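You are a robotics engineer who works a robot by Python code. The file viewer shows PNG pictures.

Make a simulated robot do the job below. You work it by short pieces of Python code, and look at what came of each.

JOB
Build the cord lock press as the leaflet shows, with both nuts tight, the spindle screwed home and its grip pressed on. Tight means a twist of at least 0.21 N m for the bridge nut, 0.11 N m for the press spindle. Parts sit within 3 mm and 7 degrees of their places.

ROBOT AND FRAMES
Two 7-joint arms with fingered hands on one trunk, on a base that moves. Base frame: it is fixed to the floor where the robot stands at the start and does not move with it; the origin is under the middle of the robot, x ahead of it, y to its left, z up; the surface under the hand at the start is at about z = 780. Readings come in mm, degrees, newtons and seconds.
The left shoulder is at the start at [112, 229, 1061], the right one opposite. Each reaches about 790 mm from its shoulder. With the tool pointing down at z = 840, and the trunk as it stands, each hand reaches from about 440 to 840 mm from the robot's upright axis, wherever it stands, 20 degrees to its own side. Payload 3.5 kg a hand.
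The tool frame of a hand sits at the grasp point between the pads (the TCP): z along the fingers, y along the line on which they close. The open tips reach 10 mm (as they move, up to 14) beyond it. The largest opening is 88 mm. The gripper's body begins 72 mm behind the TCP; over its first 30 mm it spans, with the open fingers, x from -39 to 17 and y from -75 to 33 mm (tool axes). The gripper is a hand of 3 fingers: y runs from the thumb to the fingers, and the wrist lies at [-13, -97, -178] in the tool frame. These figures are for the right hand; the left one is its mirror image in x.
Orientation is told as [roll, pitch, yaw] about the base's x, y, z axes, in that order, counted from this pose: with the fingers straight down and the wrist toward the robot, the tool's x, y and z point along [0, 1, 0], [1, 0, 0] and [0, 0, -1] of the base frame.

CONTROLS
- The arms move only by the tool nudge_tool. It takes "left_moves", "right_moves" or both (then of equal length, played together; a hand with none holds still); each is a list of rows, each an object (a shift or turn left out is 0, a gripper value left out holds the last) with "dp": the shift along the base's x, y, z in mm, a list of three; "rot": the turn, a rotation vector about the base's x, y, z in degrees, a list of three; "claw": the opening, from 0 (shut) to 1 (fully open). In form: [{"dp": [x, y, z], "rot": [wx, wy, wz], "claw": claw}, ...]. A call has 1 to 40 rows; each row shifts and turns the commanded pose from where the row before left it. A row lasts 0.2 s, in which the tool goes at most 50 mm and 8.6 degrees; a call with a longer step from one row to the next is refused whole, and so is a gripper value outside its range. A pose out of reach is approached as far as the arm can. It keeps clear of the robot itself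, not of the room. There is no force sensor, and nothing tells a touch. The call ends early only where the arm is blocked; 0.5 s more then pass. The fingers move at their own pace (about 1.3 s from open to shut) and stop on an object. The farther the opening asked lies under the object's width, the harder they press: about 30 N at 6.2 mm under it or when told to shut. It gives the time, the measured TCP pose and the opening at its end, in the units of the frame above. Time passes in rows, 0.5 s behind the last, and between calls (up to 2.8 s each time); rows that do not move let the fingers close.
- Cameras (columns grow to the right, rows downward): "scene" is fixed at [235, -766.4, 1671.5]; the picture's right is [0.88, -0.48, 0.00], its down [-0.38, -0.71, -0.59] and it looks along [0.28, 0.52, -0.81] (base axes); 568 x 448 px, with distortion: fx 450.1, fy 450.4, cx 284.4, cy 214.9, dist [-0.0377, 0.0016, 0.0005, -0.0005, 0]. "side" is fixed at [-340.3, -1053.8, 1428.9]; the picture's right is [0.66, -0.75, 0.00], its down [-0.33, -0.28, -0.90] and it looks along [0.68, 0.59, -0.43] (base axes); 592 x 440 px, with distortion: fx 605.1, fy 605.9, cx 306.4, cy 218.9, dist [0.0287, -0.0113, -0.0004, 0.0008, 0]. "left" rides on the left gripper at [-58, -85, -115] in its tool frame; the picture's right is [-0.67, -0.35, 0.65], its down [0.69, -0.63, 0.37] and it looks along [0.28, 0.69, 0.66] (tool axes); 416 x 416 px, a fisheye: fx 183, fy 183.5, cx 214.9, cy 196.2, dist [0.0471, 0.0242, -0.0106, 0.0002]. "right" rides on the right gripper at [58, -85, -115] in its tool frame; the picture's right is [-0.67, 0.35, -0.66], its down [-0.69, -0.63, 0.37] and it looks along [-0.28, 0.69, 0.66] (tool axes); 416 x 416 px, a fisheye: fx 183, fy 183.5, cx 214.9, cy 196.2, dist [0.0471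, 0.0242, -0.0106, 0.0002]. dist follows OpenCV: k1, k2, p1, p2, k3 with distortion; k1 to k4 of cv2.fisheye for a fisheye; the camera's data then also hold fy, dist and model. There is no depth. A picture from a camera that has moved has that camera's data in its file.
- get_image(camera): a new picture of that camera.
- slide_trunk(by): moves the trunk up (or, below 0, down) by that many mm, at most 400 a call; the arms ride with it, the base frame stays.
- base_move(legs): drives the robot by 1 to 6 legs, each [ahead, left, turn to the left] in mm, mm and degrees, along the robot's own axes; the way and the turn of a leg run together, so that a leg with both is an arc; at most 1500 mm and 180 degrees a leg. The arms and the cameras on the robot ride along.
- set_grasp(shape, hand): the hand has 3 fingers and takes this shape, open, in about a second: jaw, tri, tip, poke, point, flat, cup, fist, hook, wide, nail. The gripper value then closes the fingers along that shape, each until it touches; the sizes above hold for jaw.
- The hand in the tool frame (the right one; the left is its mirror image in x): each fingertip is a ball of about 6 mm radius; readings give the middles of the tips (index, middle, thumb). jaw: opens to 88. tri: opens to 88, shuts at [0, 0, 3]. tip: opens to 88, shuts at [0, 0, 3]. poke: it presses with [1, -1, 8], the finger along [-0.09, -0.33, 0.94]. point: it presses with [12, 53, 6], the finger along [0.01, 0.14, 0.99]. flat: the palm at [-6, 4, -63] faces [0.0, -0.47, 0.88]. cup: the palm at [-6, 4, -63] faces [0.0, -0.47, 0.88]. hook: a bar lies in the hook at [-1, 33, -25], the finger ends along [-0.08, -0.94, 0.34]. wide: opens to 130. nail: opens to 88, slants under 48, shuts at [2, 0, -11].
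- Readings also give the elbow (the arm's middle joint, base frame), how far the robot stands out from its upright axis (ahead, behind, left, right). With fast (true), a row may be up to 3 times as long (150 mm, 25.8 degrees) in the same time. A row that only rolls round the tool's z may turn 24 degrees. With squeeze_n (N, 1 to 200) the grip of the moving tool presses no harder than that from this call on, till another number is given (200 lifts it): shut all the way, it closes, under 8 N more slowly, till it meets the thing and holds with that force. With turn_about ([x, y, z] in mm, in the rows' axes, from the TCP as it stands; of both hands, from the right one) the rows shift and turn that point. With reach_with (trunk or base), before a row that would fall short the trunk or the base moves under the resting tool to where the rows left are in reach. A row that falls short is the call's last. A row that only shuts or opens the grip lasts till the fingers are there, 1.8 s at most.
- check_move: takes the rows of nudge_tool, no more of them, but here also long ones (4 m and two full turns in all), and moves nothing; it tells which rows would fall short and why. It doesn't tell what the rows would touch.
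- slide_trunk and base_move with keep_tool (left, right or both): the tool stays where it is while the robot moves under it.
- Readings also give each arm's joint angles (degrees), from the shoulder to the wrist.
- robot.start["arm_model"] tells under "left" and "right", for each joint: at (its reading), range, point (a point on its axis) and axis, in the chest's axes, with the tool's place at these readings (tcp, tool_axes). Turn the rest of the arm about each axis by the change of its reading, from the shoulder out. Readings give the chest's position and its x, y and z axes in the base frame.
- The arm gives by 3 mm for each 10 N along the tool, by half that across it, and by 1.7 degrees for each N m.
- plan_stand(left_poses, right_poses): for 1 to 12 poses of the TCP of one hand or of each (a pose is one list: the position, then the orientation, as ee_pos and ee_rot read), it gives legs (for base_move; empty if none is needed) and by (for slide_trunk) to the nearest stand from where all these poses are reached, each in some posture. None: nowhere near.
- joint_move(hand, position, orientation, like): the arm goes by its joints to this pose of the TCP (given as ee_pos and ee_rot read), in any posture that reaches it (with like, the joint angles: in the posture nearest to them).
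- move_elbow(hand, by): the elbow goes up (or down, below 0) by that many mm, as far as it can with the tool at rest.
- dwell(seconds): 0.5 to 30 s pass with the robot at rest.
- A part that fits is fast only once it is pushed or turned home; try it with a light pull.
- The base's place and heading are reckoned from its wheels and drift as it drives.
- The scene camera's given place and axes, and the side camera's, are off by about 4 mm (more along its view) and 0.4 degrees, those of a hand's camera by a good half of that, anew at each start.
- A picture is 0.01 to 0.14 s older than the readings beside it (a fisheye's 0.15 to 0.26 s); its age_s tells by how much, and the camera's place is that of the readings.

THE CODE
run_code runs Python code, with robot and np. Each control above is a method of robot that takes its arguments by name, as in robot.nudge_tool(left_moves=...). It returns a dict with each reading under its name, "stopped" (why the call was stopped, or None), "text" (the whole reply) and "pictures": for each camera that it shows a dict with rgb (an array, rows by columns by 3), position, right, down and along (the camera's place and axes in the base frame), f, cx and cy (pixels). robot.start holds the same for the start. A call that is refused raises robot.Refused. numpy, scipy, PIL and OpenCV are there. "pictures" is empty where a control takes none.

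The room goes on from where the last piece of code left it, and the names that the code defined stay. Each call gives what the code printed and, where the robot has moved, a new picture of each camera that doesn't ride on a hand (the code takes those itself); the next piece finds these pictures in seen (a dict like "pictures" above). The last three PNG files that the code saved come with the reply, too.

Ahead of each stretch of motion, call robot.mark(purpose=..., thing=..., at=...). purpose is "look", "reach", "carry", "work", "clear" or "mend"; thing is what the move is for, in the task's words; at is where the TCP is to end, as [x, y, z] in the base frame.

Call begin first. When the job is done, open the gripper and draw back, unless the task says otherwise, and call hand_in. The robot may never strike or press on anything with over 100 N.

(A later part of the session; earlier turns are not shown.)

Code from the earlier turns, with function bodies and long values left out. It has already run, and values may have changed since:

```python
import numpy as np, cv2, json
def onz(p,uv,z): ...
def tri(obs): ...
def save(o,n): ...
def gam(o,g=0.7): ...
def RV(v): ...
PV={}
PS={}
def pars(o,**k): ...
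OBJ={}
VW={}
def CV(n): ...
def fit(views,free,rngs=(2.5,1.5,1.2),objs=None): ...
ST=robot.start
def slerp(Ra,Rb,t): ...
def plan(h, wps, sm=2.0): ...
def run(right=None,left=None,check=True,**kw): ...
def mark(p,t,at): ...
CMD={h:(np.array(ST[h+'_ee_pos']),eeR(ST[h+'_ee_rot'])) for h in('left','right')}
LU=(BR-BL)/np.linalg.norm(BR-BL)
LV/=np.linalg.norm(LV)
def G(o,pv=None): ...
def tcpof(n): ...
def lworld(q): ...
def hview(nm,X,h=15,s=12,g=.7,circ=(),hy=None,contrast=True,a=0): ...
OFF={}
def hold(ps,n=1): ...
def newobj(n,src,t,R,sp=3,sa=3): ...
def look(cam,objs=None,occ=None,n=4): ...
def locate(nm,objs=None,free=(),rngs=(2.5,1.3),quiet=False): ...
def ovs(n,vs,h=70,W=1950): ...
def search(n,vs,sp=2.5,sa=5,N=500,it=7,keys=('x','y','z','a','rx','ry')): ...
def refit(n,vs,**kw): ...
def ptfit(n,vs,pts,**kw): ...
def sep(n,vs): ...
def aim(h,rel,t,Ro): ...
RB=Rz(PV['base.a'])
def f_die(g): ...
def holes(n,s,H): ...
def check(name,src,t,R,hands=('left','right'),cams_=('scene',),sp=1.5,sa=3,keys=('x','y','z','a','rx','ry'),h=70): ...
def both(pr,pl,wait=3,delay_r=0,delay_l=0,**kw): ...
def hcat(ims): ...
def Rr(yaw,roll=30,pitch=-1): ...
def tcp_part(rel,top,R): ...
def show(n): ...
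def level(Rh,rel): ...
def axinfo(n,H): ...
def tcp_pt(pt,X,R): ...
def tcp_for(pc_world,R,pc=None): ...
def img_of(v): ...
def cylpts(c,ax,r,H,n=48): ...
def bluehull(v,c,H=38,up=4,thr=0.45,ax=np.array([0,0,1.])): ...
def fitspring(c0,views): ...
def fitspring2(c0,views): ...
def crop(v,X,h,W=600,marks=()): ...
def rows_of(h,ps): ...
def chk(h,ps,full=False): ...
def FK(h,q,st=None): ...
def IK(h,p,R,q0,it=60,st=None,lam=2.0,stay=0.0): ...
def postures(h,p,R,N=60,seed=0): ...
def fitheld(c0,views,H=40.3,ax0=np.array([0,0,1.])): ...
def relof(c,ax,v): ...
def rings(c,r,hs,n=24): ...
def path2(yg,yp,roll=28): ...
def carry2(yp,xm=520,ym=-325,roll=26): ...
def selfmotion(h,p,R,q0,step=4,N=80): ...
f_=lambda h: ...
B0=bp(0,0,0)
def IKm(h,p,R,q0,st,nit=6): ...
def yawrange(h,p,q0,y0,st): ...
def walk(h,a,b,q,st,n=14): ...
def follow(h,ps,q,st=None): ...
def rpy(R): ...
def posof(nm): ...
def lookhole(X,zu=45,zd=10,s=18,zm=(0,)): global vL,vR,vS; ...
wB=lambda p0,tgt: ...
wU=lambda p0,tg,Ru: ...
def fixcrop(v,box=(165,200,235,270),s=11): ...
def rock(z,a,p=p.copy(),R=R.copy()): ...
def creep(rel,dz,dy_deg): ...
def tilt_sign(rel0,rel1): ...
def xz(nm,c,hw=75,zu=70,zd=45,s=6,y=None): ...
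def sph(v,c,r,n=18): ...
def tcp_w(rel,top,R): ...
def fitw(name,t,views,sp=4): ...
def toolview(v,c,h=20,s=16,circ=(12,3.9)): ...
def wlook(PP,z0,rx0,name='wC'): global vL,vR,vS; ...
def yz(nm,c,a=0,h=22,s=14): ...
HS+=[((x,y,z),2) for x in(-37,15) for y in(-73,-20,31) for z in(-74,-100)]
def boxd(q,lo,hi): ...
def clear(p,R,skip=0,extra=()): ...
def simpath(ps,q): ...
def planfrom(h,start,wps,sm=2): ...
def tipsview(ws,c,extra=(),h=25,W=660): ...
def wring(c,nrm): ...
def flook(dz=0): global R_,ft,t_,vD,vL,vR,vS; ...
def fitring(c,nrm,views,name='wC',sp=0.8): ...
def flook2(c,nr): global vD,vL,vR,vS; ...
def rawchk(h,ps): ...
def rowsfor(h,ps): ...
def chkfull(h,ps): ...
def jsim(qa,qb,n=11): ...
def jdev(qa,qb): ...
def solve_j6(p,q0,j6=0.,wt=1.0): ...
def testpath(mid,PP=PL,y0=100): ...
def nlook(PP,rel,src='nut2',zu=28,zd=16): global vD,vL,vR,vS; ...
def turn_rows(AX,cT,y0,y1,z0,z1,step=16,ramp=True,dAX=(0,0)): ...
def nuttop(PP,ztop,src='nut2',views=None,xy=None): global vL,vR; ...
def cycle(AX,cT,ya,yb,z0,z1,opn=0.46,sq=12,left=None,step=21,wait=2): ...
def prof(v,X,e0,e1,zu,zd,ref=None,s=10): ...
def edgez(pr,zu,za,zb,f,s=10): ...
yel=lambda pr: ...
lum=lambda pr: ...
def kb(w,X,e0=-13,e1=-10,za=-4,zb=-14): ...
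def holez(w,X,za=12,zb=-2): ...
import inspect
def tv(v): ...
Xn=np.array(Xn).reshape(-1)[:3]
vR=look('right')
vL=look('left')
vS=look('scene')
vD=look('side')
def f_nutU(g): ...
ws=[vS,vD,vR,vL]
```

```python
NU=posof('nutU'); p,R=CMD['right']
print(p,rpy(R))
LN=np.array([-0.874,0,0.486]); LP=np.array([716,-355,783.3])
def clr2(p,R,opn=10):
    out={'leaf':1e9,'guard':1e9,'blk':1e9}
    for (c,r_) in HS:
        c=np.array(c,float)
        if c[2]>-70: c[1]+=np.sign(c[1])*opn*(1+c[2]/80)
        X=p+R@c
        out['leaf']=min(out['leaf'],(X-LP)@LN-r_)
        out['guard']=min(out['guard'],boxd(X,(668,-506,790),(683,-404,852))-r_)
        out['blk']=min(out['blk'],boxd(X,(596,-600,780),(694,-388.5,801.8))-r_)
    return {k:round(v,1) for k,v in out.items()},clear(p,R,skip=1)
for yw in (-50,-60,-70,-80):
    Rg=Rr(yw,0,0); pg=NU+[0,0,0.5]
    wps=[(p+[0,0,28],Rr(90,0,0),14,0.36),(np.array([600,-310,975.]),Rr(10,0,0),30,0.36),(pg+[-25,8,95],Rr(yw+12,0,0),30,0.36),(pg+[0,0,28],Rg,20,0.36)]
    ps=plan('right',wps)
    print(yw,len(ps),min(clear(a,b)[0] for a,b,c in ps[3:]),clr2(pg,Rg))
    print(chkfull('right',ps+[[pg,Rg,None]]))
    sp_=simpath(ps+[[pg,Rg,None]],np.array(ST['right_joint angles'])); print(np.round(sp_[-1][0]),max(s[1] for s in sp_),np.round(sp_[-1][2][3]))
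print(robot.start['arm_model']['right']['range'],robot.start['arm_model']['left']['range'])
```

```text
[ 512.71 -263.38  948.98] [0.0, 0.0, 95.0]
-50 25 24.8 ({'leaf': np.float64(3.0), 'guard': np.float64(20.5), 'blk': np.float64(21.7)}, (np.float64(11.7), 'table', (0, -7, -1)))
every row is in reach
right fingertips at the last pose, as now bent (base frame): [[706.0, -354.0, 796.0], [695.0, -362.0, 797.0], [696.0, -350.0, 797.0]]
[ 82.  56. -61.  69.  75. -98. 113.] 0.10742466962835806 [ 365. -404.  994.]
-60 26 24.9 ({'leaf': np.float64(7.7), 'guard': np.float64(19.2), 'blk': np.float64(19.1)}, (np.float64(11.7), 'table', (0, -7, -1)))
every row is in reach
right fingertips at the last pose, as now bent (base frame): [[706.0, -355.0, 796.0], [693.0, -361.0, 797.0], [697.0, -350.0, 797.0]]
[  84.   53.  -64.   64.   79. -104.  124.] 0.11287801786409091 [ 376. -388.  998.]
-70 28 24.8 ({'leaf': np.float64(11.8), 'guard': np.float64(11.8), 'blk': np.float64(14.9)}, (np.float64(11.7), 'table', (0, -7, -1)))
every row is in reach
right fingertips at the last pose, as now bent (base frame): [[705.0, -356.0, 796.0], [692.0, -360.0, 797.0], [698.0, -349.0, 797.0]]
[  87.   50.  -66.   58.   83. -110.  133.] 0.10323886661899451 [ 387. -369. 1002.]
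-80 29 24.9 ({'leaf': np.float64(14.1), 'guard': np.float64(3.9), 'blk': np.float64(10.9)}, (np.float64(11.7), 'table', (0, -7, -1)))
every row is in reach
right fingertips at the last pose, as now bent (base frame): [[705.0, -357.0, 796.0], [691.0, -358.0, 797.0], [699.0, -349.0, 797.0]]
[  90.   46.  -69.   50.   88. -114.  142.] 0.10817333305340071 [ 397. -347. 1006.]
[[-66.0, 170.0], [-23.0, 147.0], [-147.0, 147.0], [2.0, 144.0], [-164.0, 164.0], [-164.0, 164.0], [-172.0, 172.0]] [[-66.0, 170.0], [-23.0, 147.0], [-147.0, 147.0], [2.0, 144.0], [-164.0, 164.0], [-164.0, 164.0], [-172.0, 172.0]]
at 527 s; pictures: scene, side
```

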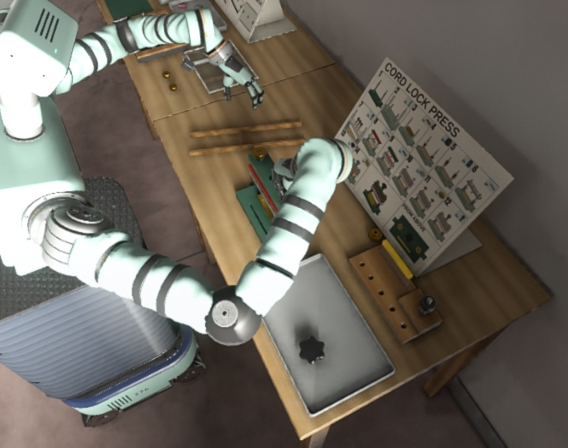

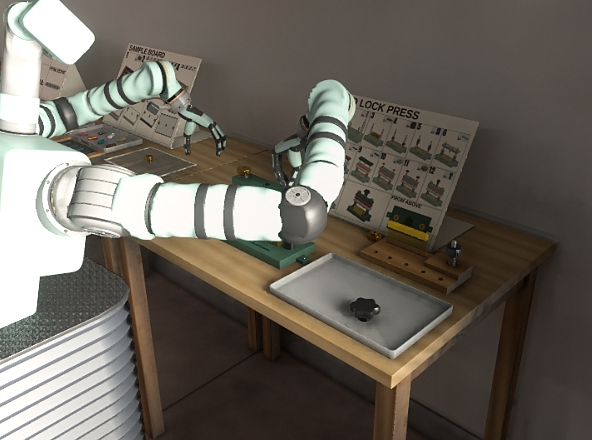

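```python
p,R=CMD['right']
Rg=Rr(-68,0,0); pg=np.array([NU[0],NU[1],789.9])-Rg@np.array([-1.0,0,0])
mark('mend','right bridge nut',list(pg))
wps=[(p+[0,0,30],Rr(90,0,0),14,0.42),(np.array([605,-315,980.]),Rr(10,0,0),30,0.42),(pg+[-22,8,105],Rr(-56,0,0),30,0.42),(pg+[-2,0,48],Rg,20,0.42)]
ps=[[p,R,0.42]]+plan('right',wps)
print(len(ps),[clr2(a,b,18)[0] for a,b,c in ps[-12::3]])
run(right=hold(ps,3),squeeze_n=12)
print(ST['right_joint angles'],ST['right_elbow'])
vR=look('right',objs=['guard','nutU'],occ=[]); locate(vR,objs=['guard','nutU'])
save(hcat([cv2.resize(gam(img_of(vR),.7),(832,832),interpolation=cv2.INTER_CUBIC),hview(vR,[NU[0],NU[1]-15,783.3],52,8)]),'a.png')
```

```text
28 [{'leaf': np.float64(135.7), 'guard': np.float64(132.0), 'blk': np.float64(166.7)}, {'leaf': np.float64(102.8), 'guard': np.float64(95.4), 'blk': np.float64(132.9)}, {'leaf': np.float64(75.5), 'guard': np.float64(61.8), 'blk': np.float64(100.1)}, {'leaf': np.float64(41.8), 'guard': np.float64(31.3), 'blk': np.float64(52.1)}]
t 534.6 right [696.2, -352.5, 836.1] [0.0, 0.2, -67.9] err [-2.32  2.45 -1.8 ] [0.19 0.08 0.1 ] w 35.7 [[6.6, 24.3, 4.2], [-6.6, 24.6, 3.7], [0.2, -25.6, 1.8]]
[89.1, 53.7, -64.2, 64.3, 87.2, -115.5, 134.4] [382.7, -384.9, 1020.9]
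Traceback (most recent call last):
  File "code260", line 9, in <module>
    vR=look('right',objs=['guard','nutU'],occ=[]); locate(vR,objs=['guard','nutU'])
                                                   ~~~~~~^^^^^^^^^^^^^^^^^^^^^^^^^^
  File "code54", line 18, in locate
    measure(nm,r,[o for o in objs if o in VW[nm]['objs']]);k=lmatch(nm);solve([nm],[nm]+list(free),3,verbose=(r==rngs[-1] and not quiet))
                                                             ~~~~~~^^^^
  File "code13", line 51, in lmatch
    for u0,v0 in LP:
        ^^^^^
TypeError: cannot unpack non-iterable numpy.float64 object
at 535 s; pictures: scene, side
```

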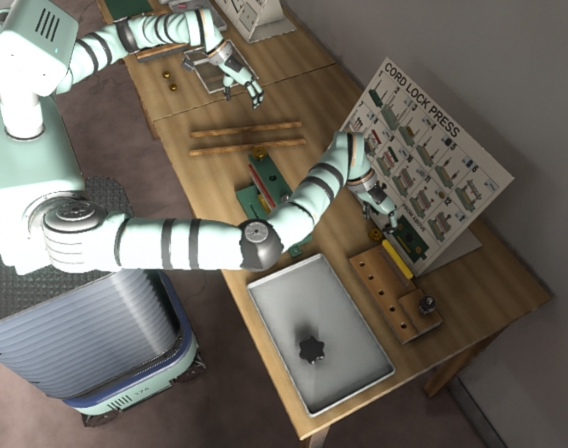

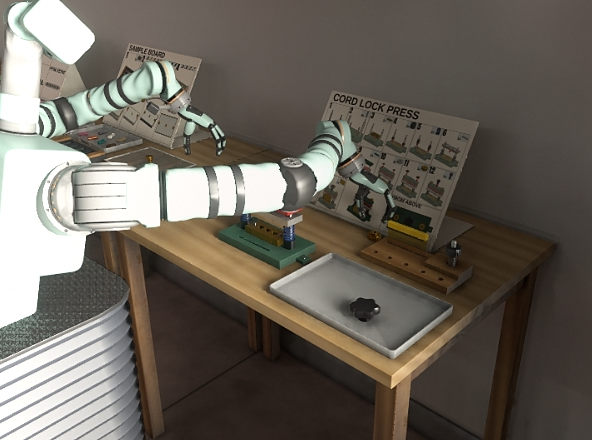

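```python
import linecache,re
LEAFN=LN.copy(); LEAFP=LP.copy()
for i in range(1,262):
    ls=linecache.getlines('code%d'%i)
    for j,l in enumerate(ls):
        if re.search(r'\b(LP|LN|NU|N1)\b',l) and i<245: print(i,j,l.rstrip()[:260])
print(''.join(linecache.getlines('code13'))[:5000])
```

```text
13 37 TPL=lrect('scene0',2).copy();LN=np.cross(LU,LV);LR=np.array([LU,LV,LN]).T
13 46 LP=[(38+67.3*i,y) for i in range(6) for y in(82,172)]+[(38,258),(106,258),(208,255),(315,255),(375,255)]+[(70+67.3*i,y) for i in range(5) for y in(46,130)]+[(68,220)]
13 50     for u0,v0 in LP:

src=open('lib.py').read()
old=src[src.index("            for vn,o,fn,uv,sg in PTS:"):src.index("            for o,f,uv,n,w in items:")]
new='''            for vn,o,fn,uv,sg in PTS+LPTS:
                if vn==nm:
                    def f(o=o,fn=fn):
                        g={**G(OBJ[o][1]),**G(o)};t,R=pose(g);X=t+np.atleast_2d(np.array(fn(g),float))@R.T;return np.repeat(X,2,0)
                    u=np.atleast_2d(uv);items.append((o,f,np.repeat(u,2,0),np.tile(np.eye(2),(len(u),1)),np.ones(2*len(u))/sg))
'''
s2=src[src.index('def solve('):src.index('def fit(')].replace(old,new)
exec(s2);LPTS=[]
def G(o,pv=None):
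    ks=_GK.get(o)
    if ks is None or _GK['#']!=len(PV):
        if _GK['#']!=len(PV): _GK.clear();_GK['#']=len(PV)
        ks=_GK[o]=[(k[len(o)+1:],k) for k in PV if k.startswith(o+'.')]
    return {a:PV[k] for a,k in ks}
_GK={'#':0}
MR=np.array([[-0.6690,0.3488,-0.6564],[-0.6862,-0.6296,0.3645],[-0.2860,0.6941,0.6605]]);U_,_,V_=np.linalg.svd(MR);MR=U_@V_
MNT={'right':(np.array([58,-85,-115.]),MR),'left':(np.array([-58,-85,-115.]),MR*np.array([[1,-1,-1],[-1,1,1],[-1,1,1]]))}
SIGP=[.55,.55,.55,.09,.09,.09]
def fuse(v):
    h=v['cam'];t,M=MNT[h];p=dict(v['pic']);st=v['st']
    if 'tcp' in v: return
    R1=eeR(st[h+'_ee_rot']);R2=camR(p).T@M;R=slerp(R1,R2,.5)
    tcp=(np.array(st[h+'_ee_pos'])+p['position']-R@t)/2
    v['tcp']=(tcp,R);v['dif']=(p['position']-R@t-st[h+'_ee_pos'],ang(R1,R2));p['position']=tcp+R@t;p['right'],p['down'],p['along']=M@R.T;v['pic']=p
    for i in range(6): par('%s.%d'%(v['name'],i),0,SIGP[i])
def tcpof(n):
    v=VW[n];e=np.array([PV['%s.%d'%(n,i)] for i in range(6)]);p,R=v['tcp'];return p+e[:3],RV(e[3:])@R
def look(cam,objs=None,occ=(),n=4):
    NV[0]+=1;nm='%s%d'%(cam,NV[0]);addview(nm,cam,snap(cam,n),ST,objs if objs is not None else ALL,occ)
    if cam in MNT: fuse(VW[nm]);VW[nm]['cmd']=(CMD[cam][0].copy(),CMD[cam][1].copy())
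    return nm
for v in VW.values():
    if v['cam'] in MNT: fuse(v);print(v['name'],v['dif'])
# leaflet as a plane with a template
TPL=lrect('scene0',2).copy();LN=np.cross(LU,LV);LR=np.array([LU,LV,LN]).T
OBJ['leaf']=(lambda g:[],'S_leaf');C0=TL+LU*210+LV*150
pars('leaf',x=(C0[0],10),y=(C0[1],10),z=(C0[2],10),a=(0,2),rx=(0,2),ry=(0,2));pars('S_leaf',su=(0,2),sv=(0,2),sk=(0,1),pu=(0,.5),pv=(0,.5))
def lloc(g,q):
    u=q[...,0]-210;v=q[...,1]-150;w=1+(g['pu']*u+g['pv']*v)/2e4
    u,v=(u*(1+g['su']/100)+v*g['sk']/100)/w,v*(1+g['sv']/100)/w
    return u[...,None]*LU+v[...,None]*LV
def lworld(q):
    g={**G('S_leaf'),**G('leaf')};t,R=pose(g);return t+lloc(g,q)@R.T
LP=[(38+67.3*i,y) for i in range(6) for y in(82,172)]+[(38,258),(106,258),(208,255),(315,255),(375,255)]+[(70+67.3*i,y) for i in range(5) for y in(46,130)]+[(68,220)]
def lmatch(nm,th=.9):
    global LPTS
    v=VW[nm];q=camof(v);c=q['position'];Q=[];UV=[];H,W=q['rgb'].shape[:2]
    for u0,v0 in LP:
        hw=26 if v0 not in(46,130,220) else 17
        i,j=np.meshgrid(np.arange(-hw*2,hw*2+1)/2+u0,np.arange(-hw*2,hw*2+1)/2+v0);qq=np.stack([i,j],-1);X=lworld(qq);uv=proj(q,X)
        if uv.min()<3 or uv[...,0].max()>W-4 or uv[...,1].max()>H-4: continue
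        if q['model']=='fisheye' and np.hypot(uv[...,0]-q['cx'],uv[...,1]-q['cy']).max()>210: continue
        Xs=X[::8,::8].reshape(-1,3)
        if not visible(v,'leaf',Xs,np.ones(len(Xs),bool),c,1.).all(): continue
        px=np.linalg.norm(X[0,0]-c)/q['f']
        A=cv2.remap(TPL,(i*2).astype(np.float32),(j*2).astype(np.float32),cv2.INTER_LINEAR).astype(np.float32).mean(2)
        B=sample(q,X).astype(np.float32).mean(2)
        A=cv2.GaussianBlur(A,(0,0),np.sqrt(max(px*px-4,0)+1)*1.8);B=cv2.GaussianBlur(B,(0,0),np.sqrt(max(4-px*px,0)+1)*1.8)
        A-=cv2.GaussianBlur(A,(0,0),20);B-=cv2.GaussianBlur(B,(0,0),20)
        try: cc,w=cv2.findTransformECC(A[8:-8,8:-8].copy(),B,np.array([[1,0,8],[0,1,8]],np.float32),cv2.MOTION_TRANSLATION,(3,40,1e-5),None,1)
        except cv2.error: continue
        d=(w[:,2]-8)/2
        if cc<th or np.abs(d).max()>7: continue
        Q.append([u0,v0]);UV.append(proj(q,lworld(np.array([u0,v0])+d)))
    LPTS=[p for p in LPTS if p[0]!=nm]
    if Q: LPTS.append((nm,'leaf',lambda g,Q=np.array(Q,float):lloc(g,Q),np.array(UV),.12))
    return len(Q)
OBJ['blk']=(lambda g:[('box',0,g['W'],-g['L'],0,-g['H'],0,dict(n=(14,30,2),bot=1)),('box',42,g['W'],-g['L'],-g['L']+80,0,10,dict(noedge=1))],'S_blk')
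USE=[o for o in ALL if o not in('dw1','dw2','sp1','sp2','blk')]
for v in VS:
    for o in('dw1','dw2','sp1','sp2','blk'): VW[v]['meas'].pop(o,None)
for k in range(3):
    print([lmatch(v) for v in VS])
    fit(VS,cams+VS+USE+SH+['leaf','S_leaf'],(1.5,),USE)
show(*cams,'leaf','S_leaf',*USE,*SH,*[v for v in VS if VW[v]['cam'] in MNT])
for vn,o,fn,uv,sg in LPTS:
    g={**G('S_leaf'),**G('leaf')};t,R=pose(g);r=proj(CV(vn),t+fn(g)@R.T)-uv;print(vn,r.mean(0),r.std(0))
at 535 s; pictures: none, as the robot has not moved
```

```python
LP=[(38+67.3*i,y) for i in range(6) for y in(82,172)]+[(38,258),(106,258),(208,255),(315,255),(375,255)]+[(70+67.3*i,y) for i in range(5) for y in(46,130)]+[(68,220)]
LN=np.cross(LU,LV)
a_,b_,c_=lworld(np.array([[200,290.],[300,290],[250,100]])); n_=np.cross(b_-a_,c_-a_); n_/=np.linalg.norm(n_); n_*=np.sign(n_[2])
LEAFN=n_; LEAFP=a_; print(n_,a_,b_,'x at z=790:',a_[0]-(n_[1]*(-365-a_[1])+n_[2]*(790-a_[2]))/n_[0])
def clr2(p,R,opn=10):
    out={'leaf':1e9,'guard':1e9,'blk':1e9}
    for (c,r_) in HS:
        c=np.array(c,float)
        if c[2]>-70: c[1]+=np.sign(c[1])*opn*(1+c[2]/80)
        X=p+R@c
        out['leaf']=min(out['leaf'],(X-LEAFP)@LEAFN-r_)
        out['guard']=min(out['guard'],boxd(X,(668,-506,790),(683,-404,852))-r_)
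        out['blk']=min(out['blk'],boxd(X,(596,-600,780),(694,-388.5,801.8))-r_)
    return {k:round(float(v),1) for k,v in out.items()},clear(p,R,skip=1)
locate(vR,objs=['guard','nutU'])
pt,Rt=tcpof(vR); print('nut in tool',Rt.T@(posof('nutU')-pt), clr2(pg,Rg,18))
save(hcat([cv2.resize(gam(img_of(vR),.7),(832,832),interpolation=cv2.INTER_CUBIC),hview(vR,[NU[0],NU[1]-15,783.3],52,8)]),'a.png')
vS=look('scene'); vD=look('side'); vL=look('left'); locate(vL,quiet=True)
save(hcat([crop(w,NU+[0,0,25],60,640) for w in (vS,vD,vL)]),'b.png')
```

```text
[-0.87  0.03  0.5 ] [ 725.91 -273.63  796.46] [ 722.1  -373.17  795.85] x at z=790: 719.016685544938
{'right471': (82, 0.44)}
right471 res [ 0.29  1.3  -0.21  0.03  0.1  -0.01] true [ 697.31 -352.    835.  ] off [-1.2   2.95 -2.9 ] [0.2  0.19 0.02]
nut in tool [ 0.93  4.1  36.52] ({'leaf': 2.4, 'guard': 11.5, 'blk': 10.9}, (np.float64(2.6), 'table', (0, -7, -1)))
true [565.07  71.65 927.15] off [-0.93  1.65  2.15] [ 0.12 -0.    0.2 ]
at 535 s; pictures: a.png, b.png
```

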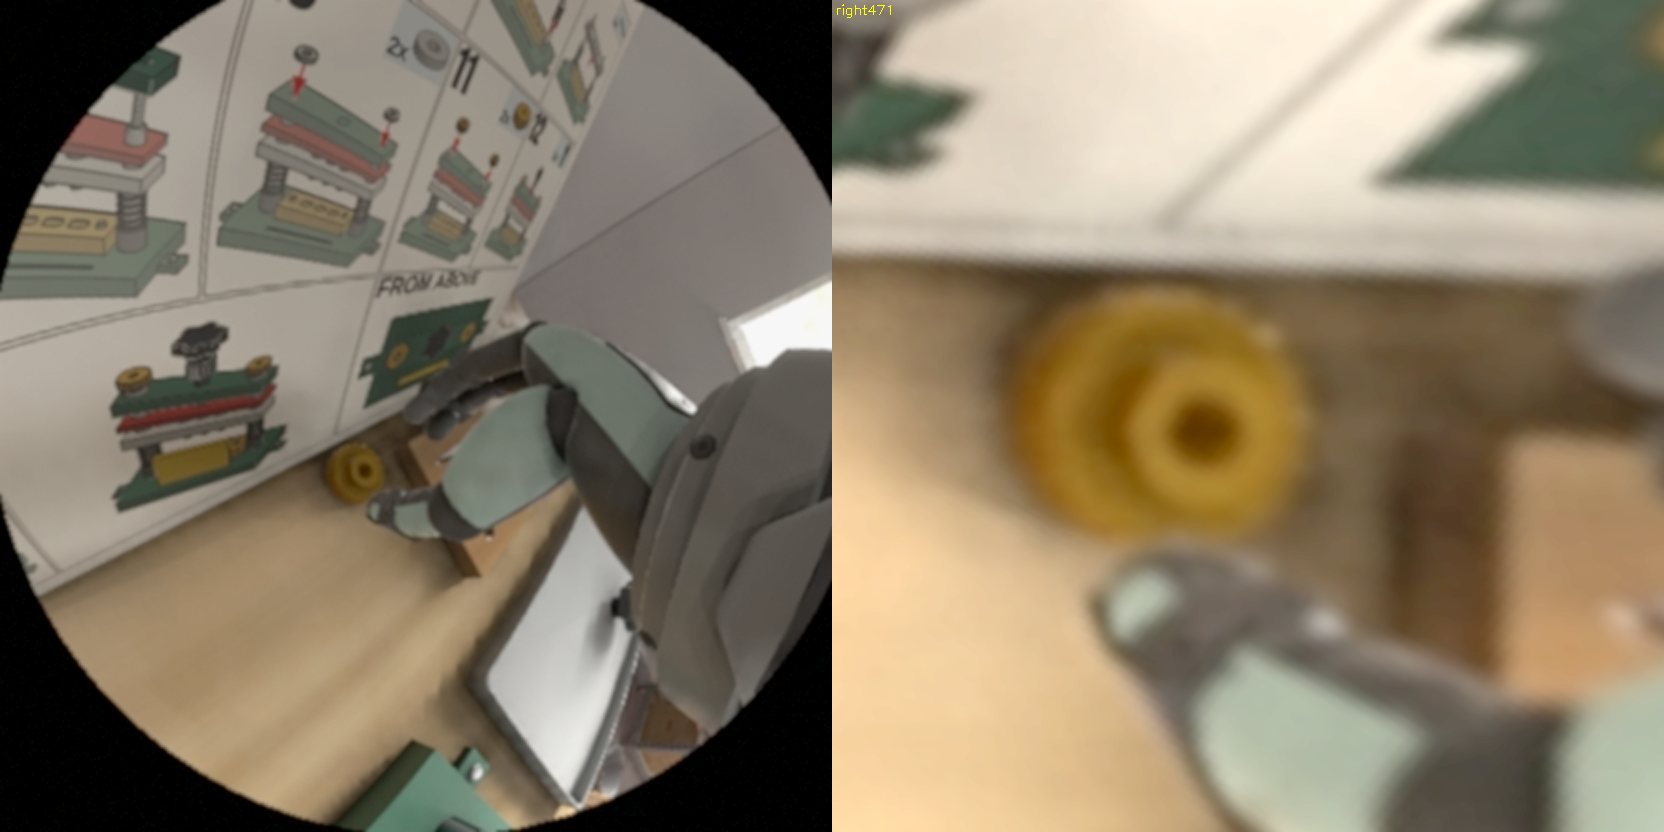

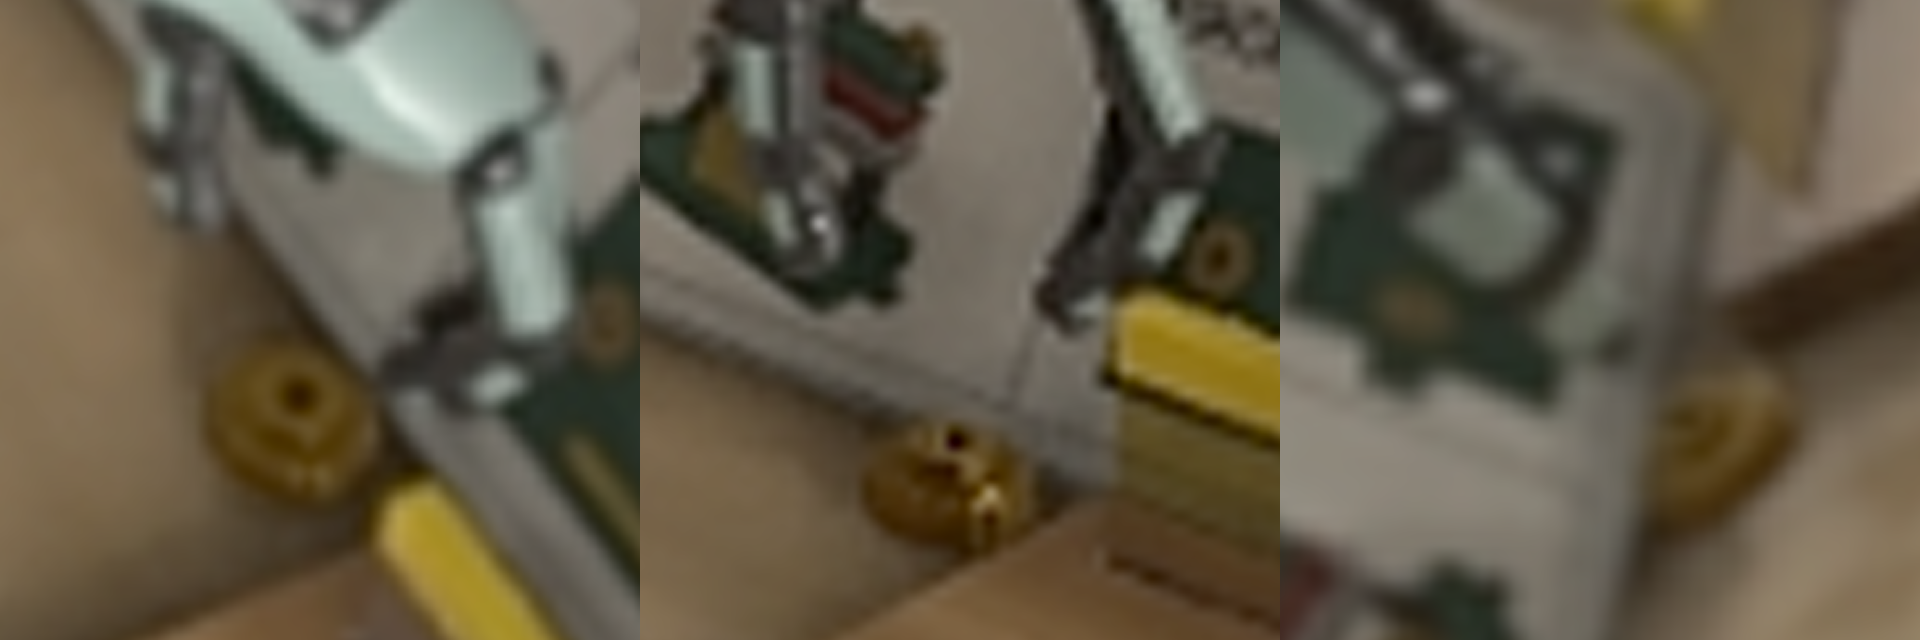

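```python
def fore(p,R,E):
    W=p+R@np.array([-13,-97,-178.]); E=np.array(E,float); best=1e9
    for t in np.linspace(0,1,40):
        X=W+(E-W)*t; q=RB.T@(X-B0)
        d=min(boxd(q,(-22,-90,0),(22,90,125)),boxd(q,(-5,-75,125),(5,-65,143)),boxd(q,(-15,55,125),(15,85,146)))
        best=min(best,d)
    return round(best,1)
yt=Rg[:,1]; xt=Rg[:,0]
q0=np.array(ST['right_joint angles'])
for P_ in (pt,np.array([NU[0],NU[1],800.5])-34*yt,np.array([NU[0],NU[1],790.5])-22*yt):
    q,e,pts=IK('right',P_,Rg,q0,st=ST,it=25); print(P_,np.round(q),np.round(pts[3]),fore(P_,Rg,pts[3]))
print(fore(pt,Rg,ST['right_elbow']))
W=pt+Rt@np.array([-13,-97,-178.]); E=np.array(ST['right_elbow'])
X=(W+E)/2
save(hcat([crop(w,X,170,800,marks=[W+(E-W)*t for t in np.linspace(0,1,11)]) for w in (vS,vD)]),'a.png')
```

```text
[ 697.31 -352.    835.  ] [  89.   53.  -64.   63.   87. -115.  134.] [ 385. -379. 1017.] 84.9
[ 686.85 -323.8   800.5 ] [  87.   51.  -66.   67.   86. -115.  140.] [ 386. -373. 1001.] 51.7
[ 691.35 -334.93  790.5 ] [  86.   51.  -66.   64.   84. -112.  137.] [ 385. -373.  996.] 50.6
87.1
at 535 s; pictures: a.png
```

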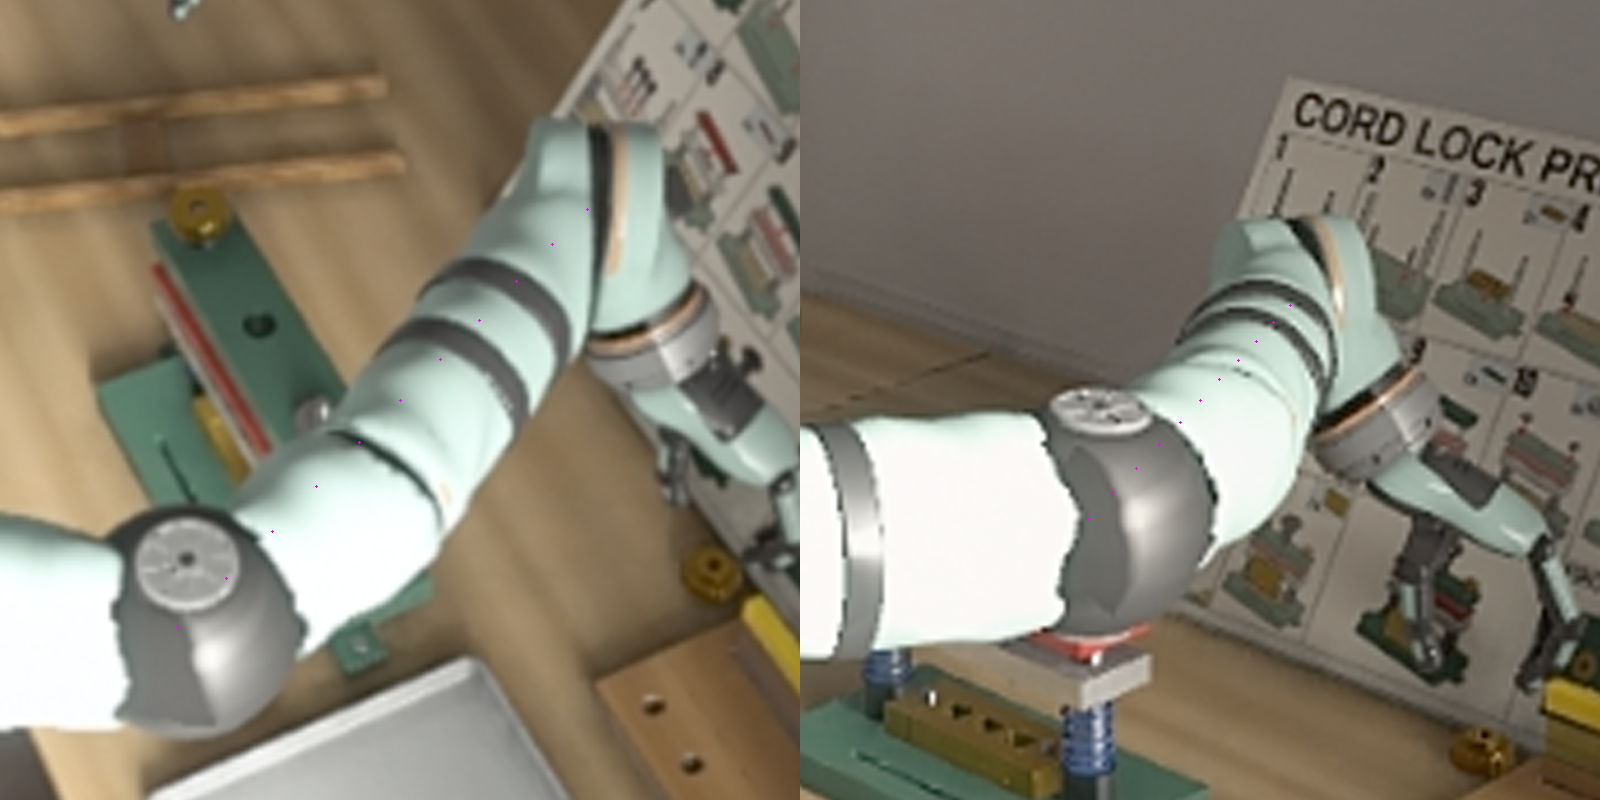

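```python
o=OFF['right'][0].copy()
S1=np.array([NU[0],NU[1],800.8])-9.0*yt+0.3*xt
ps=plan('right',[(S1-o+[0,0,14],Rg,11),(S1-o,Rg,6)],1.0)
run(right=hold(ps,2))
print(ST['right_joint angles'],ST['right_elbow'])
vR=look('right',objs=['guard','nutU'],occ=[]); locate(vR,objs=['guard','nutU'])
pt,Rt=tcpof(vR); print('nut in tool',Rt.T@(posof('nutU')-pt),fore(pt,Rg,ST['right_elbow']),fore(pt-25*yt,Rg,ST['right_elbow']))
vS=look('scene'); vD=look('side')
save(hcat([crop(w,NU,45,640) for w in (vR,vS,vD)]),'b.png')
```

```text
t 536.4 right [695.2, -348.8, 801.7] [0.0, 0.2, -67.9] err [-2.5   1.02 -2.  ] [0.19 0.08 0.1 ] w 35.7 [[6.6, 24.3, 4.2], [-6.6, 24.6, 3.7], [0.2, -25.6, 1.8]]
[86.4, 51.9, -64.9, 63.9, 84.1, -112.1, 134.9] [381.7, -380.0, 1005.1]
{'right475': (74, 0.43)}
right475 res [ 0.11  1.36  0.93 -0.11 -0.01  0.07] true [ 696.6  -346.69  802.54] off [-1.1   3.13 -1.16] [0.02 0.07 0.11]
nut in tool [-0.48  9.12  4.07] 64.7 54.8
at 536 s; pictures: scene, side, b.png
```

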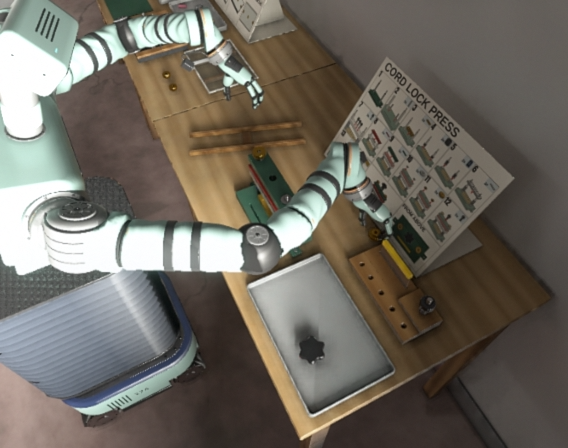

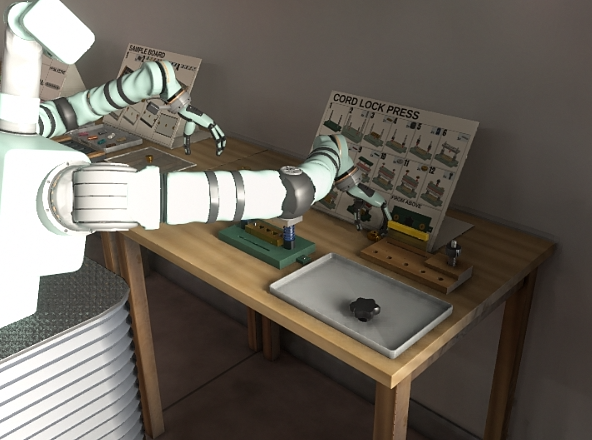

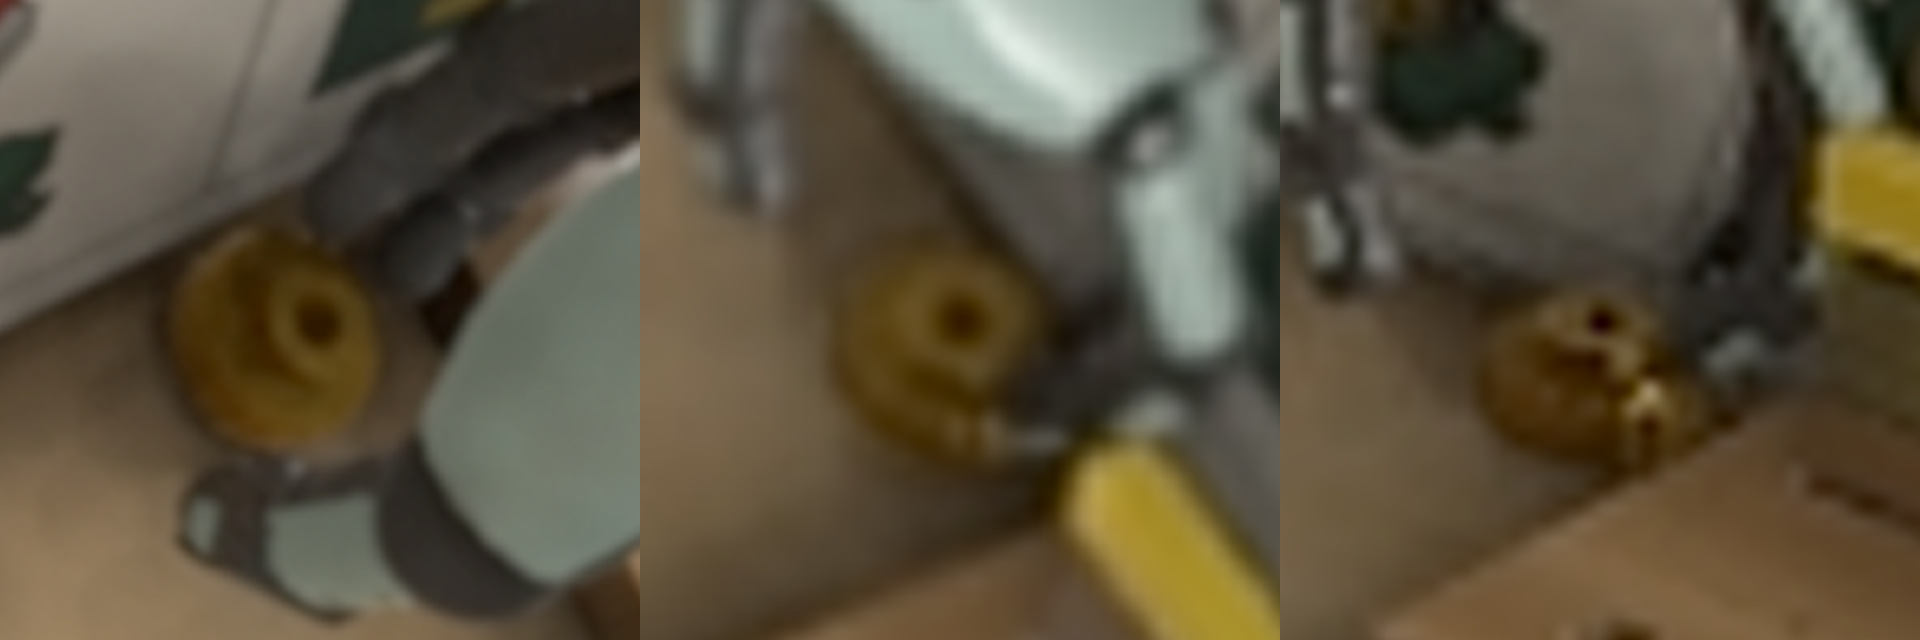

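```python
p,R=CMD['right']
q=p+[0,0,-2.3]
ps=[[q,R,None]]+[[q-d*yt,R,None] for d in (2.5,6,11,17,22,25,26)]
run(right=hold(ps,2))
print(ST['right_joint angles'],ST['right_elbow'])
vR=look('right',objs=['guard'],occ=[]); locate(vR,objs=['guard'])
vS=look('scene'); vD=look('side'); vL=look('left'); locate(vL,quiet=True)
X=NU-22*yt
newobj('nutU2','nutU',X,np.eye(3),3,1)
for k in('a','rx','ry'): PS['nutU2.'+k]=0
ws=[vR,vS,vD,vL]
for w in ws: VW[w]['objs']=VW[w]['objs']+['nutU2']
refit('nutU2',ws,sp=4,sa=0.1,keys=('x','y'))
save(gam(ovs('nutU2',ws,34),.7),'a.png')
```

```text
t 539.1 right [686.1, -325.6, 800.0] [0.0, 0.1, -67.9] err [-1.86  0.11 -1.4 ] [0.09 0.04 0.1 ] w 38.7 [[7.3, 24.0, 2.9], [-6.8, 24.2, 2.6], [0.2, -25.6, 1.8]]
[86.3, 51.3, -65.3, 68.0, 86.3, -116.1, 140.8] [381.1, -379.5, 1003.6]
{'right478': (8, 0.05)}
right478 res [ 0.64  1.63  0.41 -0.05 -0.03 -0.02] true [ 687.57 -323.22  800.06] off [-0.39  2.5  -1.34] [0.08 0.03 0.04]
true [565.07  71.63 927.09] off [-0.93  1.63  2.09] [0.1  0.01 0.21]
{'right478': (45, 0.41), 'scene479': (38, 0.28), 'side480': (55, 0.36), 'left481': (15, 0.44)}
nutU2 {'x': 691.64, 'y': -335.37, 'z': 798.74, 'a': 0.0, 'rx': 0.0, 'ry': 0.0}
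in tool [-0.78 12.8   1.3 ] [ -0.07  -0.05 -67.96] {'right478': 45, 'scene479': 38, 'side480': 55, 'left481': 15}
at 539 s; pictures: scene, side, a.png
```

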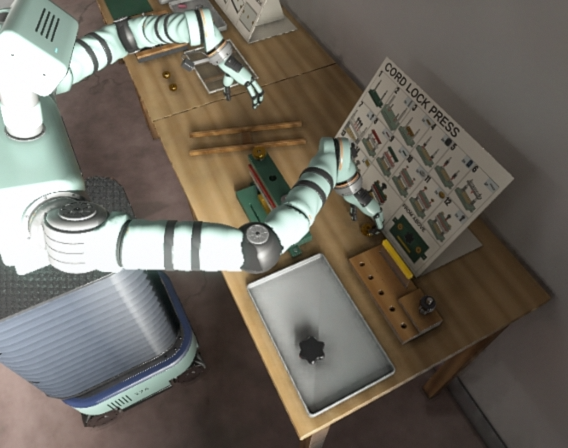

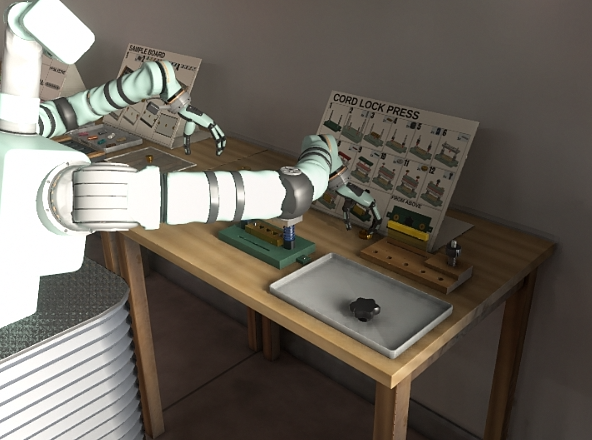

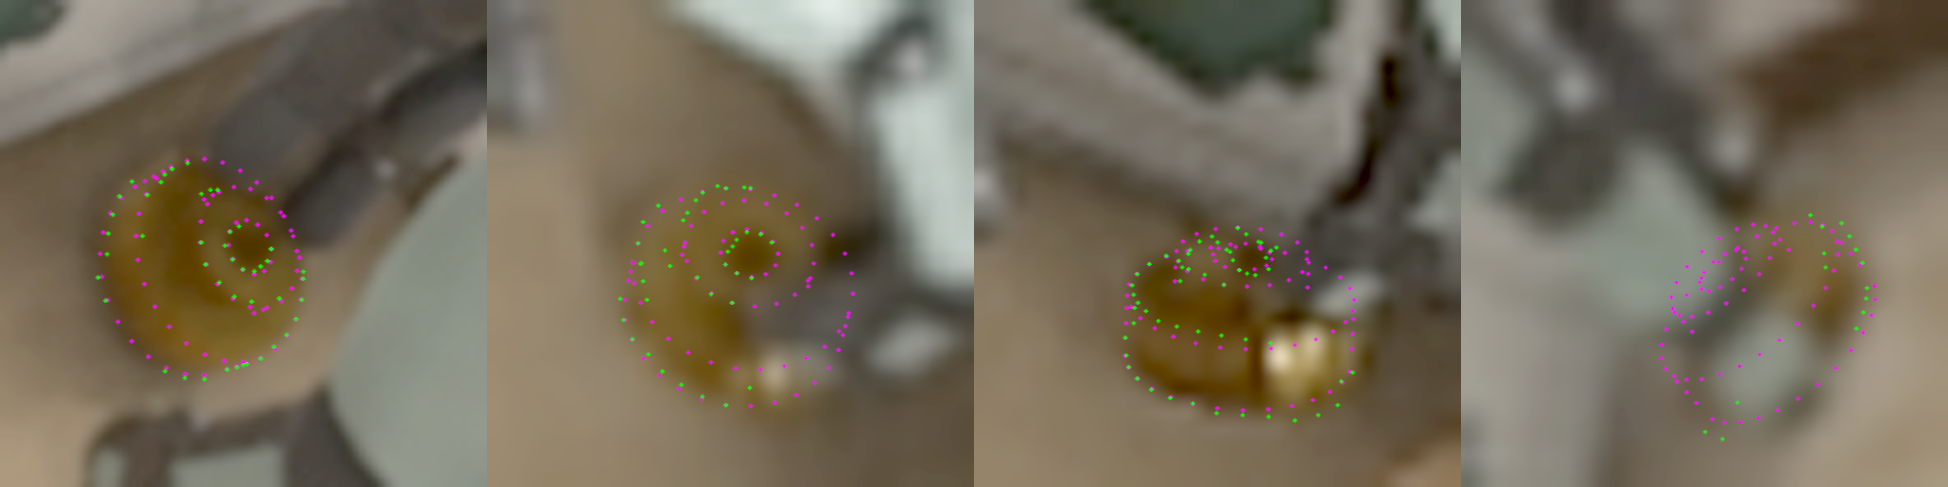

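```python
p,R=CMD['right']; N2=posof('nutU2')
d=Rg@np.array([-0.78+1.0,12.8+0.2,0]); dz=789.2-800.06
ps=[[p+d*0.4+[0,0,0.8],R,None],[p+d*0.9+[0,0,0.3],R,None],[p+d+[0,0,-3],R,None],[p+d+[0,0,-7.5],R,None],[p+d+[0,0,dz],R,None]]
run(right=hold(ps,2))
vR=look('right',objs=['guard','nutU2'],occ=[]); locate(vR,objs=['guard','nutU2'])
pt,Rt=tcpof(vR); print('nut in tool',Rt.T@(posof('nutU2')-pt),fore(pt,Rg,ST['right_elbow']))
vS=look('scene'); vD=look('side')
save(gam(ovs('nutU2',[vR,vS,vD],36),.7),'a.png')
```

```text
t 540.6 right [690.6, -336.7, 791.2] [0.0, 0.2, -67.9] err [-2.43  0.98  0.66] [0.19 0.08 0.1 ] w 38.4 [[7.3, 24.0, 2.9], [-7.6, 23.9, 2.7], [0.2, -25.6, 1.8]]
{'right482': (69, 0.36)}
right482 res [-0.44  0.86 -0.43 -0.01  0.08 -0.  ] true [ 690.73 -335.55  789.99] off [-2.3   2.13 -0.55] [0.16 0.13 0.04]
nut in tool [ 0.9   0.15 -8.75] 51.1
at 541 s; pictures: scene, side, a.png
```

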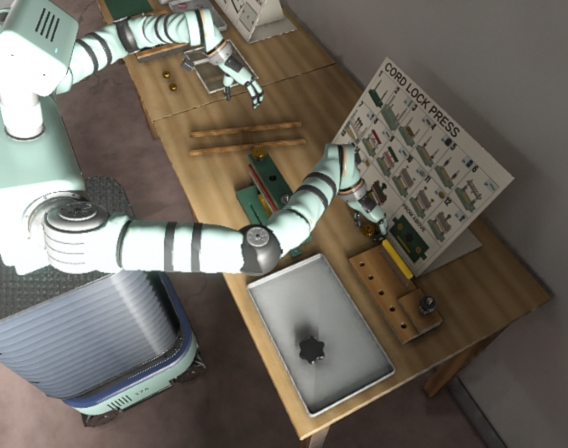

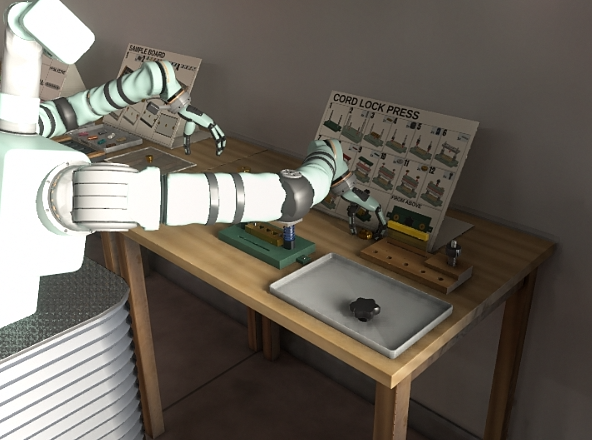

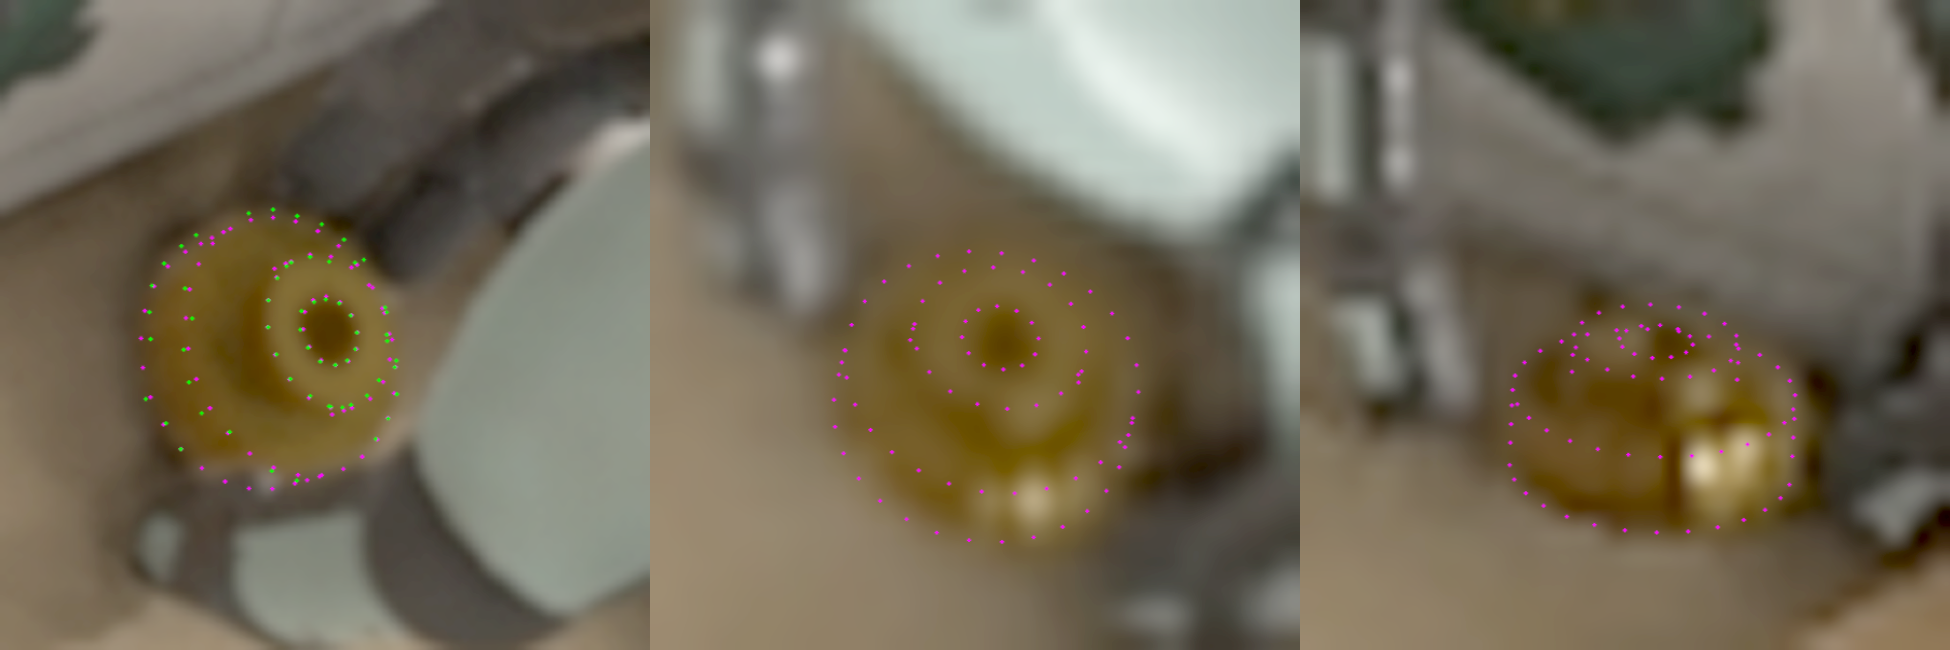

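```python
qR0=np.array(ST['right_joint angles']); qL0=np.array(ST['left_joint angles'])
lo,hi=np.array(robot.start['arm_model']['right']['range']).T
def hand_frames(psi,eps,rho,sg):
    a=np.array([np.sin(np.radians(psi))*np.cos(np.radians(eps)),np.cos(np.radians(psi))*np.cos(np.radians(eps)),np.sin(np.radians(eps))])
    h=np.cross(a,[0,0,1.]); h/=np.linalg.norm(h)
    yR=RV(a*rho)@h; RR_=np.array([np.cross(yR,a),yR,a]).T
    yL=sg*np.cross(a,yR); RL_=np.array([np.cross(yL,-a),yL,-a]).T
    return a,RR_,RL_
def simseq(h,q,poses,n=6):
    Q=[q]; em=0
    for (p0,Ra),(p1,Rb) in zip(poses[:-1],poses[1:]):
        for k in range(1,n+1):
            q,e,pts=IK(h,p0+(p1-p0)*k/n,slerp(Ra,Rb,k/n),q,st=ST,it=12); em=max(em,e); Q.append(q.copy())
    Q=np.array(Q); return Q,em,pts
import time; t0=time.time()
Q,em,pts=simseq('right',qR0,[(pt,Rg),(pt+[-20,20,180],Rg)]); print(time.time()-t0,em,Q[-1])
```

```text
0.019198179244995117 0.003249566421459349 [ 102.63   57.07  -63.9    70.94  109.5  -139.96  148.84]
at 541 s; pictures: none, as the robot has not moved
```

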